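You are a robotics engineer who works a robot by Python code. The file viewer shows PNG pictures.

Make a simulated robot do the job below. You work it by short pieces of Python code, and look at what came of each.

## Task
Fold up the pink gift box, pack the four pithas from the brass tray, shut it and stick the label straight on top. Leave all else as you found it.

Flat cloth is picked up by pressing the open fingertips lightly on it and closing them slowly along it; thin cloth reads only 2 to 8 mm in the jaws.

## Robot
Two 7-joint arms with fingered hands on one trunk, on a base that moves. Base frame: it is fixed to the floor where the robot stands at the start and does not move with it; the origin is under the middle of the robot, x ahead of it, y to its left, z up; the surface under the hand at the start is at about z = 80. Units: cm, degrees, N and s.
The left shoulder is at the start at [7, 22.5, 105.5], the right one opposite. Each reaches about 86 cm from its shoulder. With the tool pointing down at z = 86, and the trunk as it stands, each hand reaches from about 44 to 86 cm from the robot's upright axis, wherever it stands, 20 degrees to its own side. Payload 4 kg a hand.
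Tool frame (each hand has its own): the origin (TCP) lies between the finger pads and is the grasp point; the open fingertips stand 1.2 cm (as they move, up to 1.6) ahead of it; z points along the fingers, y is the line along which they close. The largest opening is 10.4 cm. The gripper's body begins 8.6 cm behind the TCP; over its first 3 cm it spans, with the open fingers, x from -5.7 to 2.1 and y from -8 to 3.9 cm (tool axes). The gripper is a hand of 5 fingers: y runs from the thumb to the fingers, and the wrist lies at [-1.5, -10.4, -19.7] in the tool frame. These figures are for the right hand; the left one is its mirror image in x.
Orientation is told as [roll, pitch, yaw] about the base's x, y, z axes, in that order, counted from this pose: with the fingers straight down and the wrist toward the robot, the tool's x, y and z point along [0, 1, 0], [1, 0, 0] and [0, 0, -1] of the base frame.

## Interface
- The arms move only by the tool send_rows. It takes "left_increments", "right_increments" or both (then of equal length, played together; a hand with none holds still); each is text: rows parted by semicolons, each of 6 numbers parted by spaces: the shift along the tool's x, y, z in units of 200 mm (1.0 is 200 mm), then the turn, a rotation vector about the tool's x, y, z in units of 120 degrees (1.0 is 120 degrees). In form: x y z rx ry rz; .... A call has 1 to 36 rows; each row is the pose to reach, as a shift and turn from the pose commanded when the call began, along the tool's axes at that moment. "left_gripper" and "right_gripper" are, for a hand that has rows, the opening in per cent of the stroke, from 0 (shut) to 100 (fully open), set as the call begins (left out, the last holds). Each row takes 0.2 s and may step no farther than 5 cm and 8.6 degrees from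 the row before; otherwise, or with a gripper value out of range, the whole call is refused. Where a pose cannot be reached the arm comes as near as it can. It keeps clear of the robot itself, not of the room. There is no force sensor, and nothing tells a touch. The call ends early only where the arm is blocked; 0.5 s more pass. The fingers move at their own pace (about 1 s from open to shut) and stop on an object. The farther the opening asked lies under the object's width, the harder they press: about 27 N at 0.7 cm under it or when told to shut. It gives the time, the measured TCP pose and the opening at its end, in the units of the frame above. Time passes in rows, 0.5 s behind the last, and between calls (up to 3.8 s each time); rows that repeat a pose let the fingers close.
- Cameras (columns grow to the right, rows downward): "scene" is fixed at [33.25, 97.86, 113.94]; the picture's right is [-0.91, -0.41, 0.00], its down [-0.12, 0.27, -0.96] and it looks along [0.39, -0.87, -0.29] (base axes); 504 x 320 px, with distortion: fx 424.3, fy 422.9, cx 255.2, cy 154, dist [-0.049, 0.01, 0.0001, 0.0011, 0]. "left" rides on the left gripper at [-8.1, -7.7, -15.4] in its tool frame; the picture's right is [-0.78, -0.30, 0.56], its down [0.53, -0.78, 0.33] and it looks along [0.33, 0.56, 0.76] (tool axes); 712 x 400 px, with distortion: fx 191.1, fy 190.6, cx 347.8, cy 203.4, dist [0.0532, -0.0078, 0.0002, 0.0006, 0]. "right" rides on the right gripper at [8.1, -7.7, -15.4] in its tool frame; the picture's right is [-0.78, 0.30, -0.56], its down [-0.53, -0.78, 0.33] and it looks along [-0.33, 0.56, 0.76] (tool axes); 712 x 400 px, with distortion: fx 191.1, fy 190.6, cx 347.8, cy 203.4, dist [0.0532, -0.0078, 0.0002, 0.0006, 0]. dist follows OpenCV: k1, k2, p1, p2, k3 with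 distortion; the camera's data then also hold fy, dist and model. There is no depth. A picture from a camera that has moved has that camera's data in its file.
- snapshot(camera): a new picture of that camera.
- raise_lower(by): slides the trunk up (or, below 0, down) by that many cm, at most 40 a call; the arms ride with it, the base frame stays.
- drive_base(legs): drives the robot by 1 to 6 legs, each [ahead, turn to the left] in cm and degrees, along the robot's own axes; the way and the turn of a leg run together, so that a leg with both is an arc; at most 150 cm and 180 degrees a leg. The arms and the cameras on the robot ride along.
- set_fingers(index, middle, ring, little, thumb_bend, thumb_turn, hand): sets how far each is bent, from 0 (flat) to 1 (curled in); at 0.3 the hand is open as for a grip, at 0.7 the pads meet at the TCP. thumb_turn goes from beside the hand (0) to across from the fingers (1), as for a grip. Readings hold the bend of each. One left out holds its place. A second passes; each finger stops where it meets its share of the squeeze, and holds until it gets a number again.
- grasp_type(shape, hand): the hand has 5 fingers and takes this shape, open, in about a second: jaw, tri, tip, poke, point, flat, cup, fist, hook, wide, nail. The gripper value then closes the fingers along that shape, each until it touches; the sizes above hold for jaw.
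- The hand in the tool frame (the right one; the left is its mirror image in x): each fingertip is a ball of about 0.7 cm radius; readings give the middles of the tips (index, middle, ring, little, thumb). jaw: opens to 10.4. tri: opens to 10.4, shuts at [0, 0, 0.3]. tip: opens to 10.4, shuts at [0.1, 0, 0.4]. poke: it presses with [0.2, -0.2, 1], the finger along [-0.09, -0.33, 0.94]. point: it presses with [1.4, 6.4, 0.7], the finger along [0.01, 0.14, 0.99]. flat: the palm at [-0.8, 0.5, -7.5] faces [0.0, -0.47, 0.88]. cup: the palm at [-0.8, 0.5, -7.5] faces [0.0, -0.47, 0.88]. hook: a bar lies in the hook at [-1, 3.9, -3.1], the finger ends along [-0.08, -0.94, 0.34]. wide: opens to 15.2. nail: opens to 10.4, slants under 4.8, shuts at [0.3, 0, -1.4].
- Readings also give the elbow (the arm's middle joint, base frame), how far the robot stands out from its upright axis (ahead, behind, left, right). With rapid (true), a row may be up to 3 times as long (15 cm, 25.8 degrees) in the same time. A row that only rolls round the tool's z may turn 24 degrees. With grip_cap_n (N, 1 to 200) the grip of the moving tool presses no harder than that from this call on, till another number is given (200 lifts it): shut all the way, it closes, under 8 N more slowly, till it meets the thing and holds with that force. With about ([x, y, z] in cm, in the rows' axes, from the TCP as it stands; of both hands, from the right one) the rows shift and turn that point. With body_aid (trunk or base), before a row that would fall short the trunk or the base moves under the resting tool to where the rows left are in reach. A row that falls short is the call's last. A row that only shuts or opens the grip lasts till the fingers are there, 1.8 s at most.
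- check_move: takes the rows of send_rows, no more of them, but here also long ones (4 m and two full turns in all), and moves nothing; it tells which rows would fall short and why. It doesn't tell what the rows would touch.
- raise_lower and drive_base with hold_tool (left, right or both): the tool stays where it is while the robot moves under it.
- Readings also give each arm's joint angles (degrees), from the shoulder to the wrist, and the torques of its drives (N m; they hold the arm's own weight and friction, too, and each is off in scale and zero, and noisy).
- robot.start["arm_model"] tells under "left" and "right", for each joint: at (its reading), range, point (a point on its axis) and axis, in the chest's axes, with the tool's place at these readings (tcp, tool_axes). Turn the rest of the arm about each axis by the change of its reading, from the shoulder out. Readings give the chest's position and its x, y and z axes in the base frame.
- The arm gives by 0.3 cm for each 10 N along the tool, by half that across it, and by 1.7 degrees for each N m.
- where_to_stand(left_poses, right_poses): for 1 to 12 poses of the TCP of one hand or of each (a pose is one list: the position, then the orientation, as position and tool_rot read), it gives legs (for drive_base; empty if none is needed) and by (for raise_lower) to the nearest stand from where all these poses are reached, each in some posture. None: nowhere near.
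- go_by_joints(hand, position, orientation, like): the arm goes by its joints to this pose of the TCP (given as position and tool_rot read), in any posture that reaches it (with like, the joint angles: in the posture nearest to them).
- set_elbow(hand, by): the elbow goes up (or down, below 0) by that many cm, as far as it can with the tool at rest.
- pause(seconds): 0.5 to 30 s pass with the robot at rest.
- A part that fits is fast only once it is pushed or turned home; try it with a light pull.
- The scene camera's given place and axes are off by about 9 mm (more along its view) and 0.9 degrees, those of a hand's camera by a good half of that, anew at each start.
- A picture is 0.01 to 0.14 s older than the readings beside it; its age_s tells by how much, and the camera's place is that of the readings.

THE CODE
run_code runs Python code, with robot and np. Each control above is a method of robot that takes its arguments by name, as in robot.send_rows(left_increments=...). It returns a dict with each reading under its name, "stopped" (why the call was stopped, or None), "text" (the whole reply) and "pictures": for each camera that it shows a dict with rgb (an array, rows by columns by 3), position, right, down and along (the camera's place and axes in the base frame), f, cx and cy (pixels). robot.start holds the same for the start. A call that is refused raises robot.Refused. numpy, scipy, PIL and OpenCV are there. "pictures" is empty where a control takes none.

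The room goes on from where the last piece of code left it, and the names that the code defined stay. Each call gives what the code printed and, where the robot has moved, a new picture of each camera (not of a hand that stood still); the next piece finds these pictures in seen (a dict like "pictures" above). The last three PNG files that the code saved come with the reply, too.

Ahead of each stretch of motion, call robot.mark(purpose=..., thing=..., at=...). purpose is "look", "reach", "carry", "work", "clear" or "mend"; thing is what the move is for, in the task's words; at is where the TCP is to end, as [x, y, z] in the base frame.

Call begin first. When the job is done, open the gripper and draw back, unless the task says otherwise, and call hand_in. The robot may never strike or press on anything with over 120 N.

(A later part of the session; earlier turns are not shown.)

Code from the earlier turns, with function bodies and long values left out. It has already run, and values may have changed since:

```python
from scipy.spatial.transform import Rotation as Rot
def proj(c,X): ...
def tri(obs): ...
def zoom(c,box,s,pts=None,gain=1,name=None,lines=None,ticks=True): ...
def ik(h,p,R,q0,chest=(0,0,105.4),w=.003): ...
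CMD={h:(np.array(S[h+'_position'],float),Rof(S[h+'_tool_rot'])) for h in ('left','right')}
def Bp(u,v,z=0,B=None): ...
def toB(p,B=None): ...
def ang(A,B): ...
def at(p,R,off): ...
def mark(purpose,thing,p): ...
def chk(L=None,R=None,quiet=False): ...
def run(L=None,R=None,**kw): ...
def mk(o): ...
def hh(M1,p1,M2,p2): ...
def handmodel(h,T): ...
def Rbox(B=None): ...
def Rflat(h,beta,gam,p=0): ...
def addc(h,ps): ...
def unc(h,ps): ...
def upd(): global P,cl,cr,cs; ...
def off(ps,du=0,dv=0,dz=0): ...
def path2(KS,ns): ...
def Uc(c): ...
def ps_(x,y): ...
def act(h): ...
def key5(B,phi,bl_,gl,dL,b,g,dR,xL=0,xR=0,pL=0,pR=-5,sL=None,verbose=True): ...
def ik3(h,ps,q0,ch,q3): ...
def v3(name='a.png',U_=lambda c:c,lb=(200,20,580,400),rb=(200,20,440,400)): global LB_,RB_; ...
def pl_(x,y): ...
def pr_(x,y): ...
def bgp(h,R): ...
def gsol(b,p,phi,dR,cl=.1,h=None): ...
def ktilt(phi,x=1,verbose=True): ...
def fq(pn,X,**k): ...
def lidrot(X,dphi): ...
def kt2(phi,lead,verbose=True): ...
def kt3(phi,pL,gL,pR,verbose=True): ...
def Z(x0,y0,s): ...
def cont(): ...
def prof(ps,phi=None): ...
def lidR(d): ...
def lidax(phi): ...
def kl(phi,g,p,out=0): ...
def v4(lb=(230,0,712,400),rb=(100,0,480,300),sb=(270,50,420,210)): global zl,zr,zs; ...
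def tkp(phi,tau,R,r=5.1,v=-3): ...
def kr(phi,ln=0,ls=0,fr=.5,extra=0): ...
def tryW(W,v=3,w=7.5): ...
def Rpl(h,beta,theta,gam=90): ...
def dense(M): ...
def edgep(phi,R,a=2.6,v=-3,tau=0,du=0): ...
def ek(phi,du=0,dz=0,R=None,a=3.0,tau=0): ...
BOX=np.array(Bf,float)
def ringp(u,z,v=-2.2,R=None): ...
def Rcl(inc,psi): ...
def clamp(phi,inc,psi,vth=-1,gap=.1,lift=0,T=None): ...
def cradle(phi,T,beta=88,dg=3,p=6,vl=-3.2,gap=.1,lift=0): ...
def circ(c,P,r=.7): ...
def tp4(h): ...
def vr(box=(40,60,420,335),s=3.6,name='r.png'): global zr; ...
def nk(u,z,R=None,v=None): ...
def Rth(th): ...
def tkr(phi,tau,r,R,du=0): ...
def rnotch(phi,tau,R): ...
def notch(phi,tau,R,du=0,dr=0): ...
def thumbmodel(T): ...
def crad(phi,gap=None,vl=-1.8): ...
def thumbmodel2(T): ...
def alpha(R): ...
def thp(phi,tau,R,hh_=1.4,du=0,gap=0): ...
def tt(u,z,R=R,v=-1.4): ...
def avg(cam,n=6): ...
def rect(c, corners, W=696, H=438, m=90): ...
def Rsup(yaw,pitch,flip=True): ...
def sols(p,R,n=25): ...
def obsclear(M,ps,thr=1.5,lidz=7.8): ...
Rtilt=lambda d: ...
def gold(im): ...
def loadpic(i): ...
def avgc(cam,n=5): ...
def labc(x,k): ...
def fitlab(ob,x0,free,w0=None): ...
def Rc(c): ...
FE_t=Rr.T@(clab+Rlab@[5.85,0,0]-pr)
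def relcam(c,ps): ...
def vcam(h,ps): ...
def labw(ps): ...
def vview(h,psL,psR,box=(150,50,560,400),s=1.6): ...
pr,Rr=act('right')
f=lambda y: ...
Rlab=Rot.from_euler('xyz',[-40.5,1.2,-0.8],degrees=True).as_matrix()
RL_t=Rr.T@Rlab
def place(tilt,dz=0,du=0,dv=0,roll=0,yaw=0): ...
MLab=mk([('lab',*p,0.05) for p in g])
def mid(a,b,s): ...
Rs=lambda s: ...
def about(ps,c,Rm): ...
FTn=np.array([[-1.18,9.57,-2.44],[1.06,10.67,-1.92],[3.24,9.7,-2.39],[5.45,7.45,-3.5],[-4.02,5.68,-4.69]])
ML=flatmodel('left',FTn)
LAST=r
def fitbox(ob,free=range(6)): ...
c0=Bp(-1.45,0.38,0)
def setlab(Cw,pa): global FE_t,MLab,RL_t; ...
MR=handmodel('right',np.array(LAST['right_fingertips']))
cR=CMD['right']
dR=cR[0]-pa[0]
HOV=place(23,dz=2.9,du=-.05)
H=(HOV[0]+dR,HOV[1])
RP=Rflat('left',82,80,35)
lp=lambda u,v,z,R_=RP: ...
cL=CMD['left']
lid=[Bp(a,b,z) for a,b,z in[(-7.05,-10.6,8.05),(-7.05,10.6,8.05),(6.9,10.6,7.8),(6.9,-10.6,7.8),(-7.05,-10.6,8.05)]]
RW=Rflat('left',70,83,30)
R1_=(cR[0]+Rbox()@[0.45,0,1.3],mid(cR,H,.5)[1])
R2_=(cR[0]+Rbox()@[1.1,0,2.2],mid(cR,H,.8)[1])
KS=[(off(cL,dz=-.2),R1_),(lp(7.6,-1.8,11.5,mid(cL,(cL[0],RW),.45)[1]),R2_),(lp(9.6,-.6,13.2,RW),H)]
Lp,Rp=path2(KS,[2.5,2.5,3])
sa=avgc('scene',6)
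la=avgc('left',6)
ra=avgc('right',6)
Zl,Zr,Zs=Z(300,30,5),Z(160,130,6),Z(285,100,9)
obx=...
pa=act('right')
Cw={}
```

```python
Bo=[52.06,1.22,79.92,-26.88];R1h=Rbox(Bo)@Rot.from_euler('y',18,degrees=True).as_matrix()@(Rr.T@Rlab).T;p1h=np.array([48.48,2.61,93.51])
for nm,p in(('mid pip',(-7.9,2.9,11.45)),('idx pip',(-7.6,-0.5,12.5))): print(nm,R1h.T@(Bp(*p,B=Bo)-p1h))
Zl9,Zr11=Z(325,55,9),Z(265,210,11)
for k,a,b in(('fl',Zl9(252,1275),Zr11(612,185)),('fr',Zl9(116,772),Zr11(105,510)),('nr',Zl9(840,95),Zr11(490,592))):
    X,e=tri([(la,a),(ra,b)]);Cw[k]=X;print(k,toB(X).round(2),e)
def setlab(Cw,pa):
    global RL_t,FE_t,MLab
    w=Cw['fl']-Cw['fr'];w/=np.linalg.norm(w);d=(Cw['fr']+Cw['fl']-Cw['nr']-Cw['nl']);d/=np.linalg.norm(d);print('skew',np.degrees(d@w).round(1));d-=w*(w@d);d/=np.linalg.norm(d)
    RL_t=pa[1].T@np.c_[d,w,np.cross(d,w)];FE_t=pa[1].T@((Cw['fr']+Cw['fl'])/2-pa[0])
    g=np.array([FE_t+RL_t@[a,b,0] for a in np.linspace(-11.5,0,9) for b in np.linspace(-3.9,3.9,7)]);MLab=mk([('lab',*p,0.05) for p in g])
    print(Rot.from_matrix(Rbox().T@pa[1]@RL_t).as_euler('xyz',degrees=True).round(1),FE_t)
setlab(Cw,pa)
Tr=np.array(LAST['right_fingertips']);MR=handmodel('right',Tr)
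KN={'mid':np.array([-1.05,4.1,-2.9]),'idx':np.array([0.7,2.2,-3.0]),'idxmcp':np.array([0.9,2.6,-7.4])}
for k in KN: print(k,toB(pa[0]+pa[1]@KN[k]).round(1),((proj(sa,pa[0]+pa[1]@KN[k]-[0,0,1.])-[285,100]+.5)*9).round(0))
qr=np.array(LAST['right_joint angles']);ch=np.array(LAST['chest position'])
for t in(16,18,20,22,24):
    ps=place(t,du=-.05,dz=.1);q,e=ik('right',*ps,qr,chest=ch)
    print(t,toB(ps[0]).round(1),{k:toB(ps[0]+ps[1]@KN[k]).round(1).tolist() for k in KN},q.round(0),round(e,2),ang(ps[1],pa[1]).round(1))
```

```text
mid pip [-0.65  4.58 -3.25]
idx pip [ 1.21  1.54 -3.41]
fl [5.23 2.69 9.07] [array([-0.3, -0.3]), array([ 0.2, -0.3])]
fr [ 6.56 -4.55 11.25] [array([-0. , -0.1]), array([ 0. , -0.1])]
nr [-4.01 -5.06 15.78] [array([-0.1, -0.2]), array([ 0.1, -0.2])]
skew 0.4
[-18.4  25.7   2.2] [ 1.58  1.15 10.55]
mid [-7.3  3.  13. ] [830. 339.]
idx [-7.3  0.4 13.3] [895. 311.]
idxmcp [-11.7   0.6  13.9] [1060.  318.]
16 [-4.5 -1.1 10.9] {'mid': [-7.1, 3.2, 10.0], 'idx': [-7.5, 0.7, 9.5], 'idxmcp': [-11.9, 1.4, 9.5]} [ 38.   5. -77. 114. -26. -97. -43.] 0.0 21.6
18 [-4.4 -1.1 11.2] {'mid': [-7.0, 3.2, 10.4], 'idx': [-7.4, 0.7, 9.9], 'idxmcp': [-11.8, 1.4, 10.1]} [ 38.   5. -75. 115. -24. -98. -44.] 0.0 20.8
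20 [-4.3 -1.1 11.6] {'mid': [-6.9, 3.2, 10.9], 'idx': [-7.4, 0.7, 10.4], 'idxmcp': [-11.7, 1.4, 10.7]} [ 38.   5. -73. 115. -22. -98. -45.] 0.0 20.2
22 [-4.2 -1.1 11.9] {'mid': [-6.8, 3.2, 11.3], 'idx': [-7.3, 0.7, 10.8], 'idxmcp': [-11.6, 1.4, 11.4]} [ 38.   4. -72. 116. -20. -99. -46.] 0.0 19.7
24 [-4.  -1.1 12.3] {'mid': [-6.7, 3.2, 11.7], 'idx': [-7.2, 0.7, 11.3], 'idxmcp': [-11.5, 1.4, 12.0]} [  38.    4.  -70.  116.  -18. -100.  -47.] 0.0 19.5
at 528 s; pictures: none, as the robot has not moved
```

```python
cR=CMD['right'];dR=cR[0]-pa[0]
HOV=place(18,du=-.05,dz=1.5);H=(HOV[0]+dR,HOV[1])
fe0=cR[0]+cR[1]@FE_t;fe1=H[0]+H[1]@FE_t
Rp=[]
for s_,t_ in((.12,0),(.35,.1),(.6,.35),(.82,.65),(.95,.9),(1,1)):
    R_=mid(cR,H,s_)[1];Rp.append(at(fe0*(1-t_)+fe1*t_,R_,FE_t))
for b in Rp:
    b_=(b[0]-dR,b[1]);print([toB(b_[0]+b_[1]@(pa[1].T@(Cw[k]-pa[0]))).round(1).tolist() for k in('fl','fr')],hh(ML,act('left'),MR,b_)[0],hh(ML,act('left'),MLab,b_)[0])
mark('carry','label',place(18)[0])
r=run(None,Rp)
upd();sa=avgc('scene',6);la=avgc('left',6);ra=avgc('right',6)
tgt=[Bp(a,b,7.8+(6.9-a)*.018) for a,b in[(5.75,1.87),(5.75,-5.87),(-5.8,-5.87),(-5.8,1.87),(5.75,1.87)]]
zoom(sa,(285,100,425,210),9,name='a.png',gain=1.4)
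zoom(la,(325,65,465,215),9,name='b.png',gain=1.2)
zoom(ra,(180,170,400,300),6,name='c.png',gain=1.4)
```

```text
[[5.3, 2.8, 9.2], [6.5, -4.6, 11.1]] 5.6 3.4
[[5.4, 2.7, 9.3], [6.3, -4.7, 10.8]] 5.6 3.5
[[5.6, 2.5, 9.4], [6.1, -5.1, 10.3]] 5.8 3.7
[[5.7, 2.2, 9.4], [5.9, -5.4, 9.8]] 5.9 4.0
[[5.7, 1.9, 9.3], [5.8, -5.7, 9.4]] 6.1 4.1
[[5.7, 1.8, 9.3], [5.7, -5.8, 9.3]] 6.1 4.2
t 529.4 chest [-2.03, -0.0, 114.71]
right pos [46.17  2.94 92.56] err [-0.13 -0.28 -0.01] rot err [-0.1  -0.05 -0.54] open 0.0 fingers elbow [25.92, -22.83, 89.23]
   q [38.9, 3.8, -74.3, 115.8, -24.1, -100.2, -45.6] tq [10.48, -4.65, 4.13, 3.75, -0.9, 0.65, -0.08]
   bend [0.72, 0.6, 0.62, 0.62, 0.73, 1.0] tips [[0.53, 0.16, 0.13], [-1.12, 2.08, 0.4], [-2.86, 1.85, 0.03], [-4.31, 1.98, -1.24], [-0.46, -0.16, -0.06]]
   tips in box [[-4.59, -1.48, 12.09], [-3.99, 0.96, 12.48], [-4.07, 1.67, 14.13], [-5.07, 2.64, 15.46], [-4.62, -1.24, 13.12]]
at 529 s; pictures: scene, right, a.png, b.png, c.png
```

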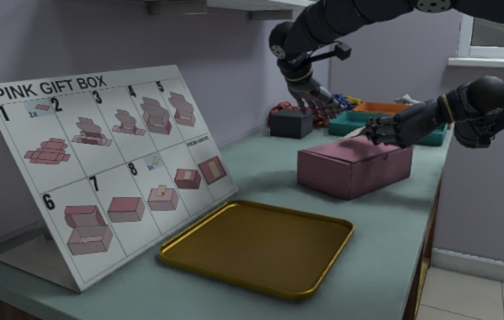

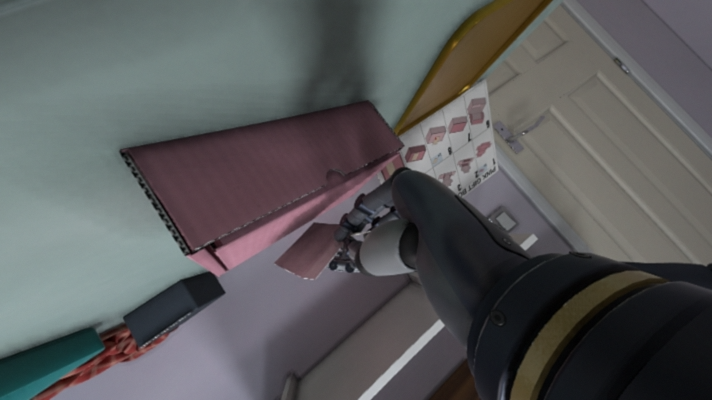

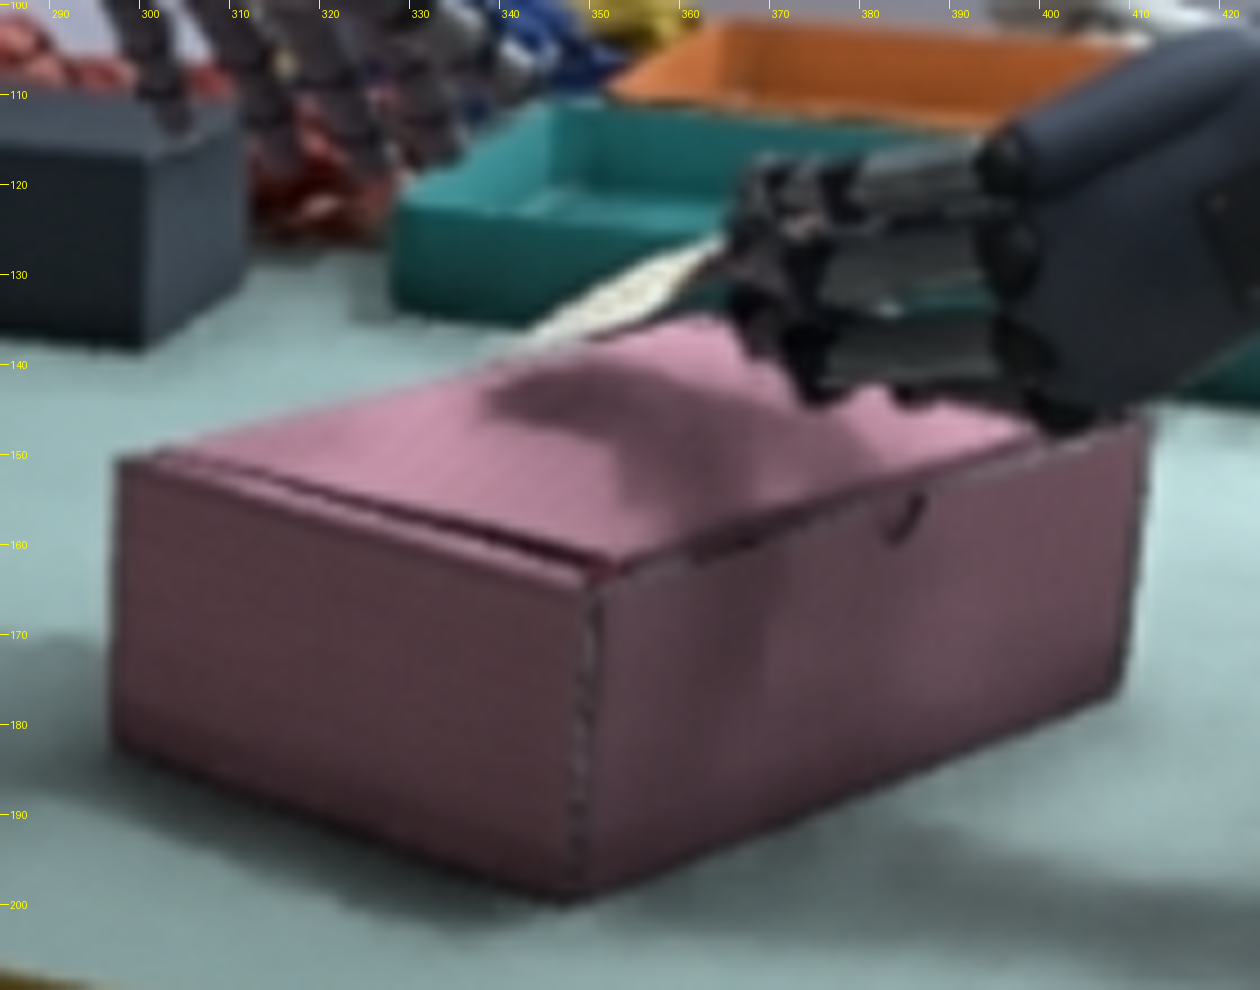

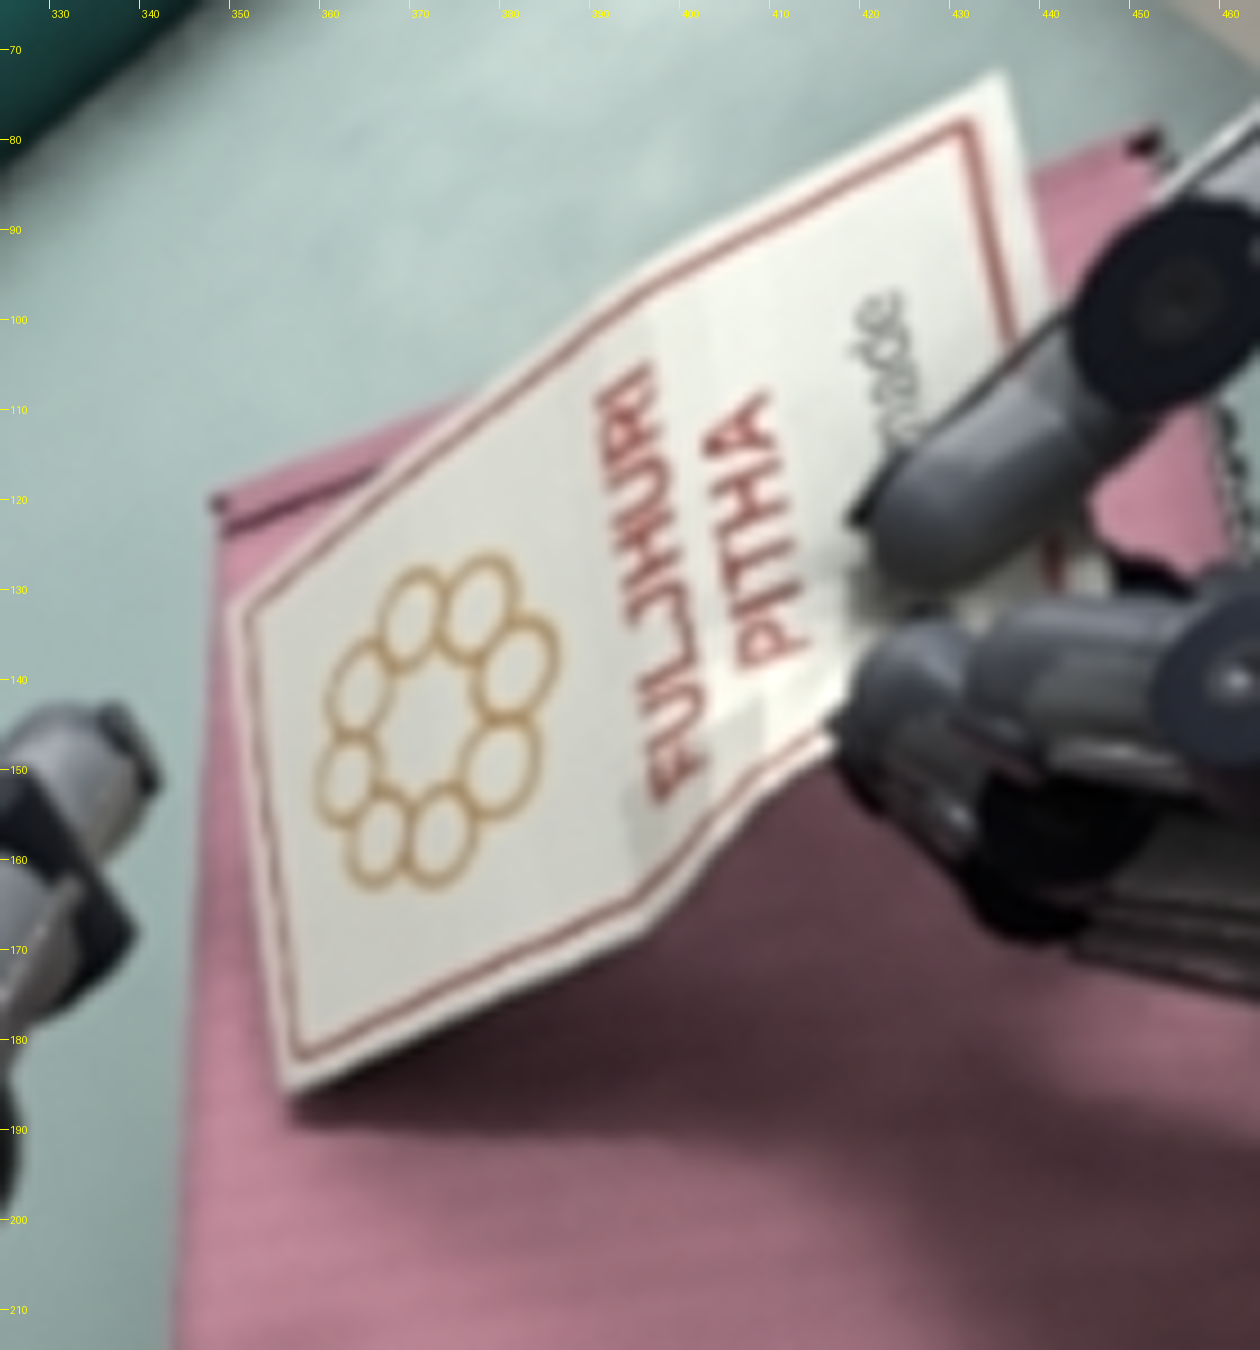

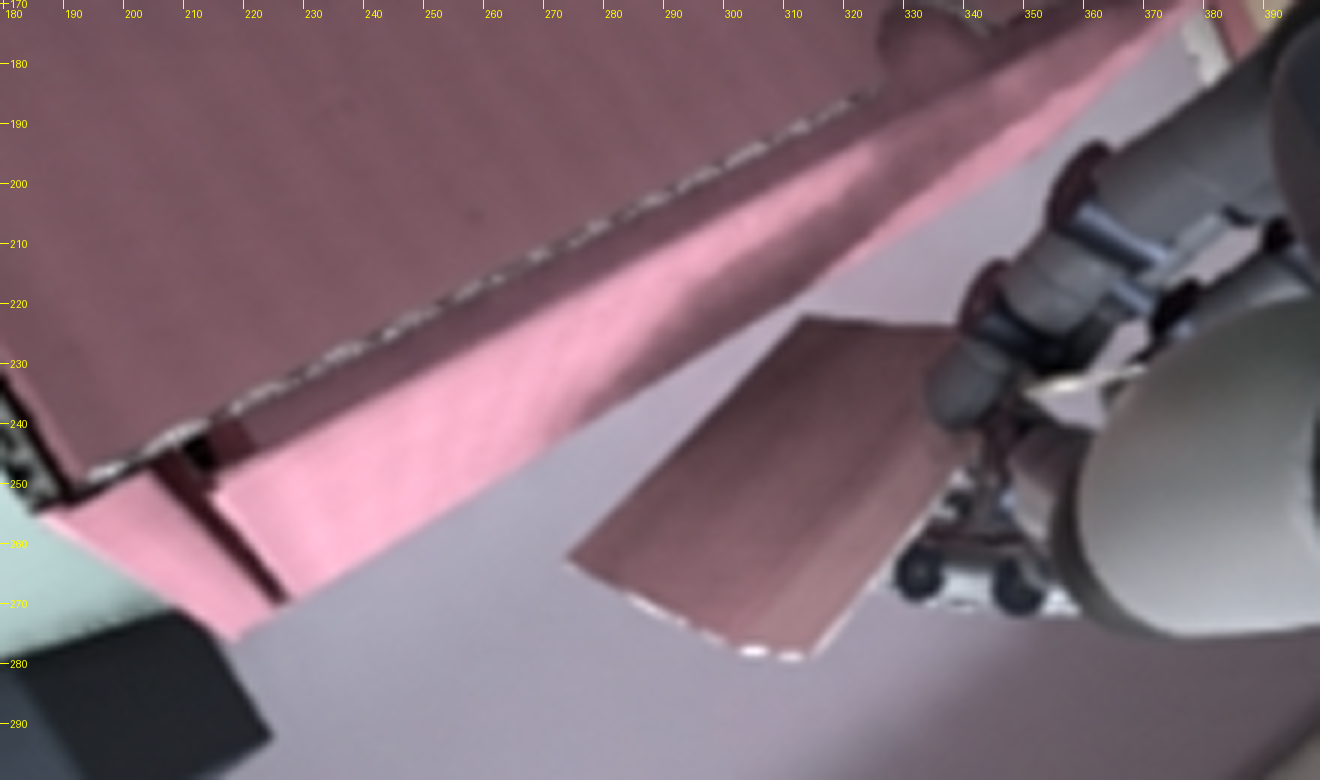

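```python
Zl,Zr,Zs=Z(325,65,9),Z(180,170,6),Z(285,100,9)
pa=act('right');Cw={}
for k,a,b in(('fl',Zl(283,1098),Zr(800,315)),('fr',Zl(226,607),Zr(563,560)),('nr',Zl(1002,66),Zr(810,660))):
    X,e=tri([(la,a),(ra,b)]);Cw[k]=X;print(k,toB(X).round(2),'tool',(pa[1].T@(X-pa[0])).round(2),e,((proj(sa,X)-[285,100]+.5)*9).round(0))
X,e=tri([(la,Zl(210,492)),(ra,Zr(235,640))]);print('br',toB(X).round(2),e)
X,e=tri([(la,Zl(1157,125)),(ra,Zr(35,515))]);print('fr',toB(X).round(2),e)
print([np.linalg.norm(Cw[a]-Cw[b]).round(2) for a,b in(('fl','fr'),('fr','nr'))])
Tr=np.array(LAST['right_fingertips']);pin=pa[0]+pa[1]@((Tr[0]+Tr[4])/2);print('pinch',toB(pin).round(2),[np.linalg.norm(Cw[k]-pin).round(2) for k in Cw])
```

```text
fl [5.19 0.94 8.42] tool [0.8  4.39 9.98] [array([-0.8, -1.1]), array([ 0.4, -1.1])] [460. 370.]
fr [ 5.44 -6.47 10.22] tool [ 2.91 -2.9  10.81] [array([-0.5, -1. ]), array([ 0.2, -1.2])] [630. 261.]
nr [-5.31 -6.11 13.81] tool [ 1.49 -4.72 -0.3 ] [array([-0.3, -1.8]), array([ 0.1, -1.9])] [981. 197.]
br [  7.24 -11.79   7.8 ] [array([-0.4, -1. ]), array([ 0.4, -1.5])]
fr [ -7.31 -11.72   7.74] [array([-0.4, -1.7]), array([ 1.3, -3.5])]
[np.float64(7.63), np.float64(11.35)]
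pinch [-4.6  -1.36 12.61] [np.float64(10.9), np.float64(11.52), np.float64(4.95)]
at 529 s; pictures: none, as the robot has not moved
```

```python
w=Cw['fl']-Cw['fr'];w/=np.linalg.norm(w);fm=(Cw['fl']+Cw['fr'])/2
d=fm-(pin-w*0.9);d-=w*(w@d);d/=np.linalg.norm(d)
RL_t=pa[1].T@np.c_[d,w,np.cross(d,w)];FE_t=pa[1].T@(fm-pa[0]);PIN_t=pa[1].T@(pin-pa[0])
print(Rot.from_matrix(Rbox().T@pa[1]@RL_t).as_euler('xyz',degrees=True).round(1),FE_t)
g=np.array([FE_t+RL_t@[a,b,0] for a in np.linspace(-11.5,0,9) for b in np.linspace(-3.9,3.9,7)]);MLab=mk([('lab',*p,0.05) for p in g])
MR=handmodel('right',Tr);KN={'mid':np.array([-.8,4.7,-3.2]),'idx':np.array([1.1,1.8,-3.4]),'idxmcp':np.array([1.0,2.6,-7.4])}
cR=CMD['right'];dR=cR[0]-pa[0];Rerr=cR[1]@pa[1].T
toC=lambda ps:(ps[0]+dR,Rerr@ps[1]);toA=lambda ps:(ps[0]-dR,Rerr.T@ps[1])
PLc=place(18,du=-.05,dz=0.0,roll=1.5)
print(toB(PLc[0]+PLc[1]@PIN_t).round(2),{k:toB(PLc[0]+PLc[1]@KN[k]).round(1).tolist() for k in KN},obsclear(MR,PLc,2,8.1),ik('right',*PLc,np.array(LAST['right_joint angles']),chest=ch))
for be,ga,p in[(82,80,35),(86,80,35),(86,78,40)]:
    ps=at(Bp(3.9,-1.6,8.5),Rflat('left',be,ga,p),FTn[1]);print(be,ga,p,hh(ML,ps,MR,PLc),toB(np.array([ps[0]+ps[1]@t for t in FTn])).round(1).tolist(),obsclear(ML,ps,8))
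```

```text
[-14.5  19.5  -3. ] [ 1.85  0.74 10.4 ]
[-4.23 -1.08 11.07] {'mid': [-6.9, 4.0, 11.0], 'idx': [-7.6, 0.8, 10.0], 'idxmcp': [-11.5, 2.0, 10.4]} {'box-idx2': 0.9} (array([ 35.03,   7.31, -76.93, 114.56, -35.18, -90.71, -29.93]), np.float64(0.0010683882080905417))
82 80 35 (0.8, np.str_('th'), np.str_('ring')) [[1.6, -1.1, 9.5], [3.9, -1.6, 8.5], [5.9, -0.2, 8.8], [7.7, 2.4, 9.8], [-1.6, 1.8, 12.6]] {'table-mid': 7.8, 'box-mid': 0.0}
86 80 35 (1.1, np.str_('th'), np.str_('ring')) [[1.6, -0.9, 9.5], [3.9, -1.6, 8.5], [6.0, -0.3, 8.8], [7.9, 2.1, 9.8], [-1.4, 2.2, 12.6]] {'table-mid': 7.8, 'shelf-wrist': 7.9, 'box-mid': 0.0}
86 78 40 (0.9, np.str_('th'), np.str_('ring')) [[1.7, -1.1, 9.6], [3.9, -1.6, 8.5], [5.9, -0.3, 8.8], [7.9, 2.1, 10.0], [-1.3, 1.7, 13.0]] {'table-mid': 7.8, 'shelf-wrist': 7.2, 'box-mid': 0.0}
at 529 s; pictures: none, as the robot has not moved
```

```python
RP=Rflat('left',86,80,35)
lp=lambda u,v,z,R_=RP:addc('left',at(Bp(u,v,z),R_,FTn[1]))
cL=CMD['left']
Ra=toC(place(18,du=-.05,dz=.85,roll=1.5));Rb=toC(place(18,du=-.05,dz=-.05,roll=1.5));Rc_=toC(place(18,du=.03,dz=-.2,roll=1.5))
KS=[(lp(7.0,-1.1,12.2,mid(cL,(cL[0],RP),.7)[1]),Ra),(lp(4.8,-1.6,10.4),Rb),(lp(4.2,-1.7,8.9),mid(Rb,Rc_,.6)),(lp(4.1,-1.7,7.55),Rc_)]
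Lp,Rp=path2(KS,[3,2,2,2.5]);Lp+=[Lp[-1]];Rp+=[Rp[-1]]
for a,b in zip(Lp,Rp):
    b_=toA(b);a_=unc('left',a)
    print(toB(a_[0]+a_[1]@FTn[1]).round(1),[toB(b_[0]+b_[1]@(pa[1].T@(Cw[k]-pa[0]))).round(2).tolist() for k in('fl','fr')],hh(ML,a_,MR,b_)[0],hh(ML,a_,MLab,b_)[0],obsclear(ML,a_,5))
mark('work','label',Lp[-1][0])
r=run(Lp,Rp)
upd();sa=avgc('scene',6);la=avgc('left',6);ra=avgc('right',6)
zoom(sa,(285,100,425,210),9,name='a.png',gain=1.4)
zoom(la,(270,50,480,310),5,name='b.png',gain=1.2,lines=[lid,tgt])
zoom(ra,(180,150,400,320),6,name='c.png',gain=1.4)
```

```text
[ 9.2 -0.7 13. ] [[5.29, 1.1, 8.46], [5.49, -6.38, 9.94]] 5.9 4.4 {'box-mid': 4.8}
[ 8.3 -0.9 12.7] [[5.48, 1.41, 8.56], [5.57, -6.18, 9.38]] 5.2 3.9 {'box-mid': 4.3}
[ 7.5 -1.  12.4] [[5.68, 1.68, 8.68], [5.67, -5.95, 8.84]] 4.4 3.3 {'shelf-wrist': 4.7, 'box-mid': 3.9}
[ 6.5 -1.2 11.8] [[5.78, 1.81, 8.54], [5.72, -5.81, 8.35]] 3.5 2.7 {'shelf-wrist': 4.9, 'box-mid': 3.3}
[ 5.4 -1.5 10.9] [[5.78, 1.81, 8.09], [5.72, -5.81, 7.9]] 2.6 2.0 {'box-mid': 2.4}
[ 4.7 -1.6 10.1] [[5.79, 1.81, 7.83], [5.73, -5.81, 7.64]] 1.8 1.2 {'box-mid': 1.6}
[ 4.4 -1.7  9.3] [[5.82, 1.81, 7.78], [5.75, -5.81, 7.59]] 1.4 0.5 {'box-mid': 0.8}
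[ 4.2 -1.7  8.7] [[5.83, 1.81, 7.74], [5.77, -5.81, 7.55]] 1.2 -0.1 {'box-mid': 0.2}
[ 4.1 -1.7  8.1] [[5.85, 1.81, 7.72], [5.79, -5.81, 7.53]] 1.2 -0.4 {'box-mid': -0.4}
[ 4.1 -1.7  7.7] [[5.86, 1.81, 7.7], [5.79, -5.81, 7.51]] 1.1 -0.5 {'box-mid': -0.7}
[ 4.1 -1.7  7.5] [[5.86, 1.81, 7.69], [5.8, -5.81, 7.51]] 1.0 -0.6 {'box-mid': -0.7}
[ 4.1 -1.7  7.5] [[5.86, 1.81, 7.69], [5.8, -5.81, 7.51]] 1.0 -0.6 {'box-mid': -0.7}
t 532.2 chest [-2.08, 0.03, 114.71]
left pos [55.65  9.62 87.33] err [-0.18 -0.06  0.46] rot err [-1.35 -0.07  0.11] open 9.61 flat elbow [36.62, 31.16, 118.18]
   q [98.7, 18.1, -124.5, 58.8, -30.5, 68.6, 97.4] tq [15.78, -1.75, 3.68, -0.68, -0.1, 0.0, 0.23]
   bend [0.0, 0.0, 0.0, 0.0, 0.7, 0.0] tips [[-1.2, 9.53, -2.49], [1.03, 10.96, -2.43], [3.23, 9.77, -2.53], [5.44, 7.54, -3.58], [-4.0, 5.66, -4.69]]
   tips in box [[1.84, -1.06, 9.08], [4.23, -2.09, 8.58], [6.21, -0.56, 8.5], [8.18, 1.93, 9.46], [-1.17, 2.11, 12.01]]
right pos [46.93  3.02 90.77] err [ 0.11 -0.26 -0.07] rot err [-0.13  0.09 -0.21] open 0.0 fingers elbow [23.98, -24.38, 87.58]
   q [34.5, 7.3, -76.2, 114.3, -35.0, -89.6, -30.5] tq [10.24, -4.27, 3.82, 4.7, -0.98, 0.79, -0.13]
   bend [0.72, 0.6, 0.62, 0.62, 0.73, 1.0] tips [[0.53, 0.16, 0.13], [-1.12, 2.08, 0.4], [-2.86, 1.85, 0.03], [-4.31, 1.98, -1.24], [-0.46, -0.16, -0.06]]
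   tips in box [[-3.92, -0.95, 10.28], [-3.26, 1.29, 11.31], [-3.38, 1.55, 13.08], [-4.39, 2.18, 14.6], [-3.98, -0.98, 11.34]]
at 532 s; pictures: scene, right, left, a.png, b.png, c.png
```

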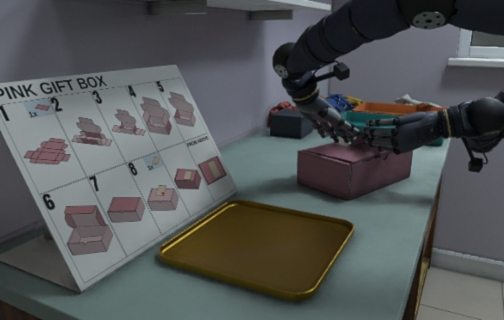

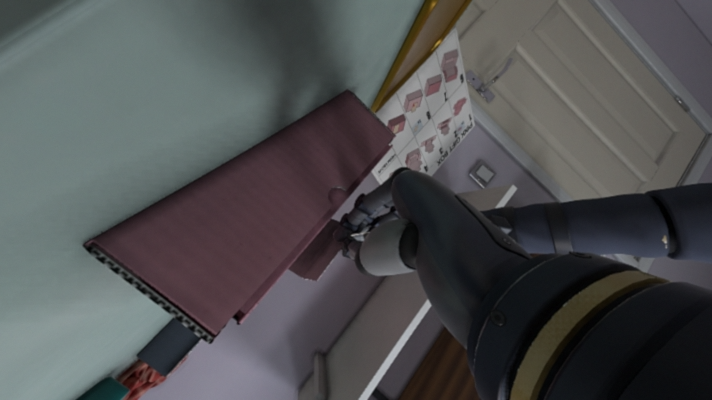

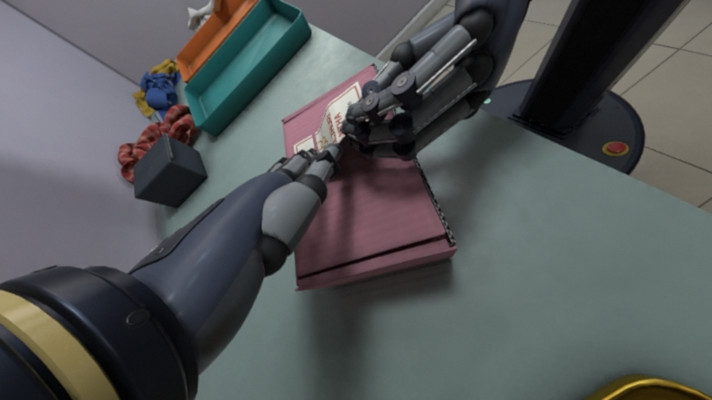

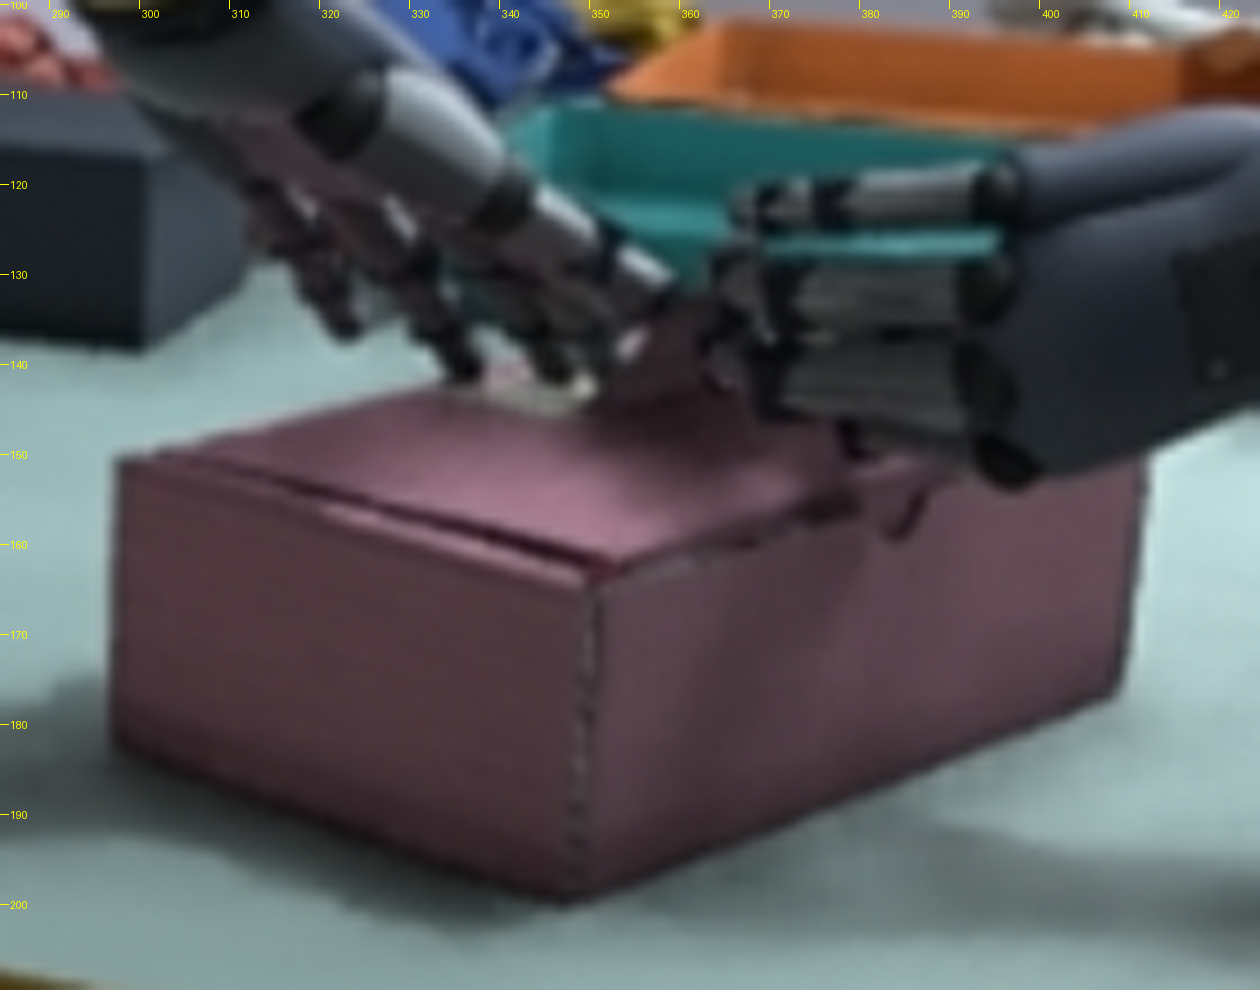

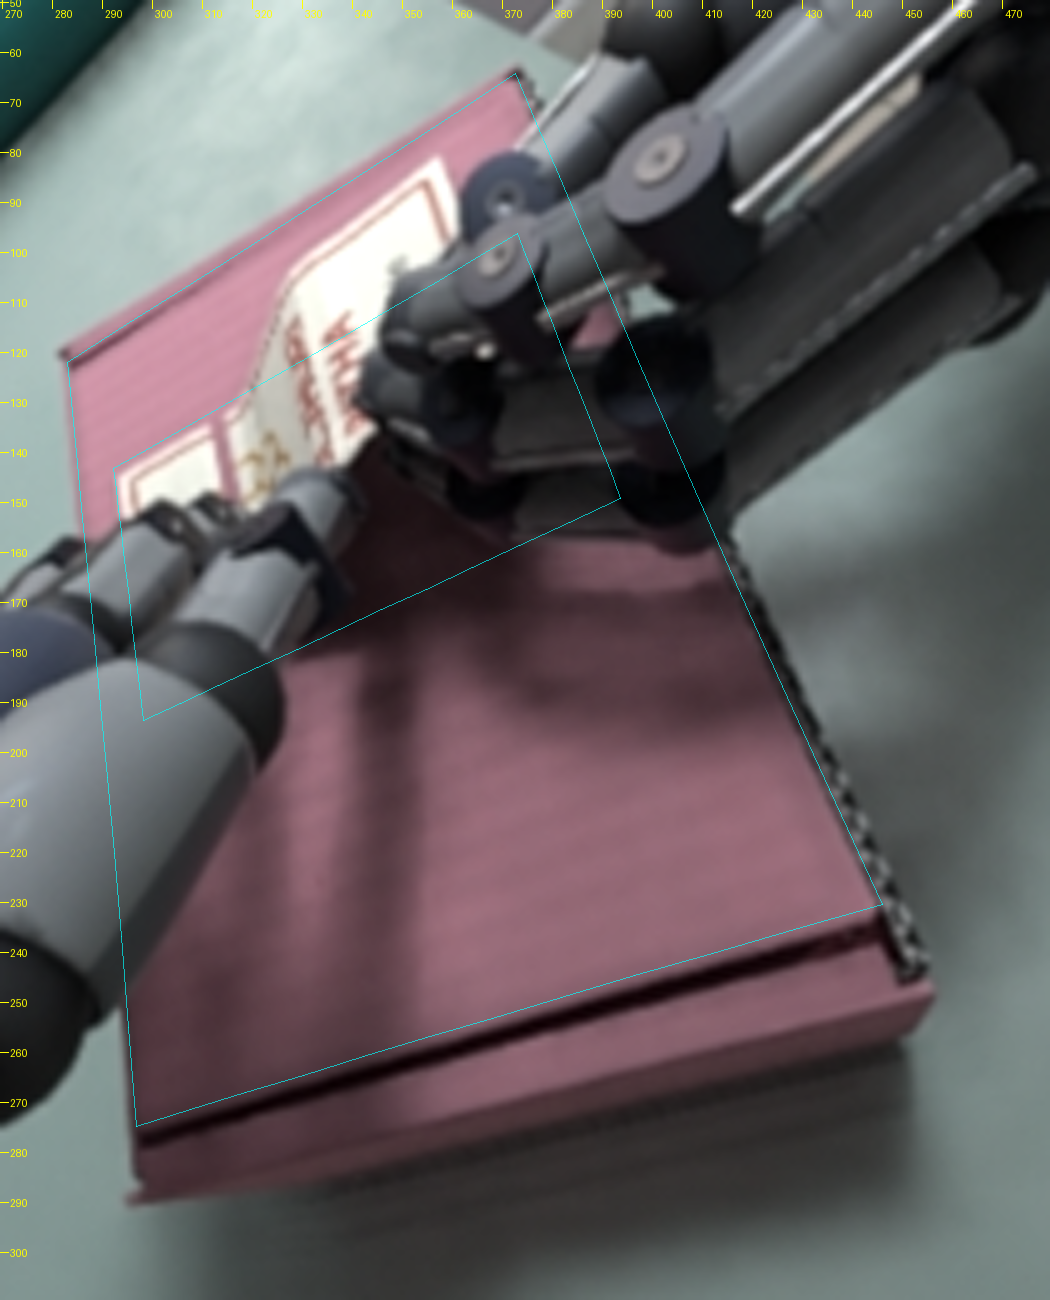

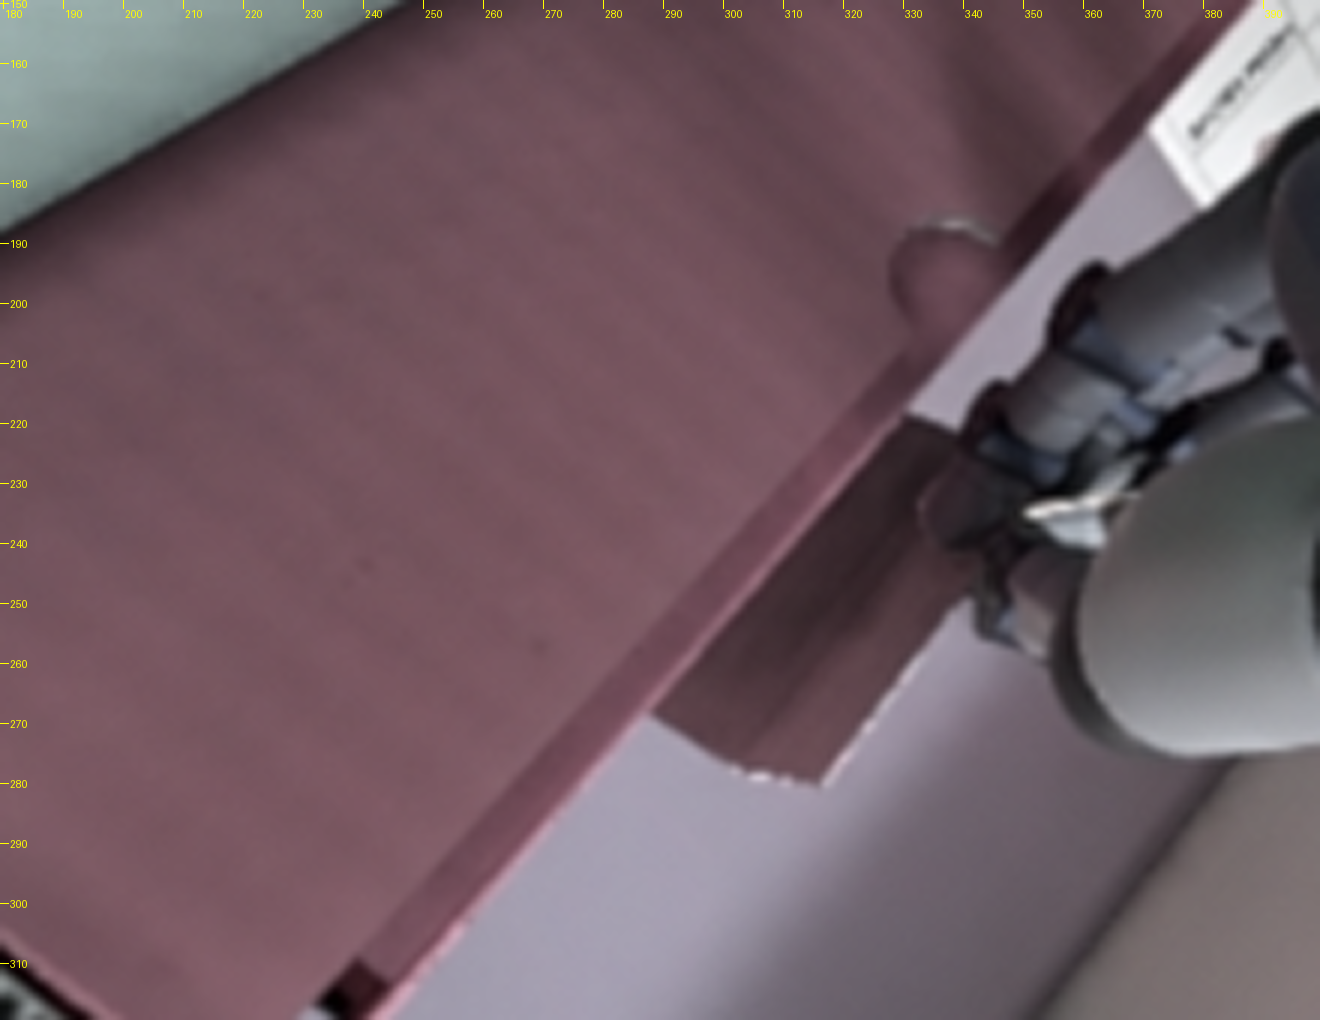

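```python
mark('clear','label',CMD['right'][0])
r=robot.set_fingers(thumb_bend=.45,hand='right');LAST=r
print(r['stopped'],r['time_s'],r['right_bend'],r['right_fingertips'],r['right_opening'])
upd();sa=avgc('scene',6);la=avgc('left',6);ra=avgc('right',6)
zoom(sa,(315,110,415,170),13,name='a.png',gain=1.8)
zoom(la,(270,50,430,210),7,name='b.png',gain=1.1,lines=[tgt])
zoom(ra,(260,180,400,310),8,name='c.png',gain=1.6)
```

```text
None 533.5 [0.73, 0.6, 0.62, 0.62, 0.51, 1.0] [[0.4, -0.11, 0.12], [-1.12, 2.08, 0.4], [-2.86, 1.85, 0.03], [-4.31, 1.98, -1.24], [-1.07, -4.0, 0.07]] 2.73
at 533 s; pictures: scene, right, a.png, b.png, c.png
```

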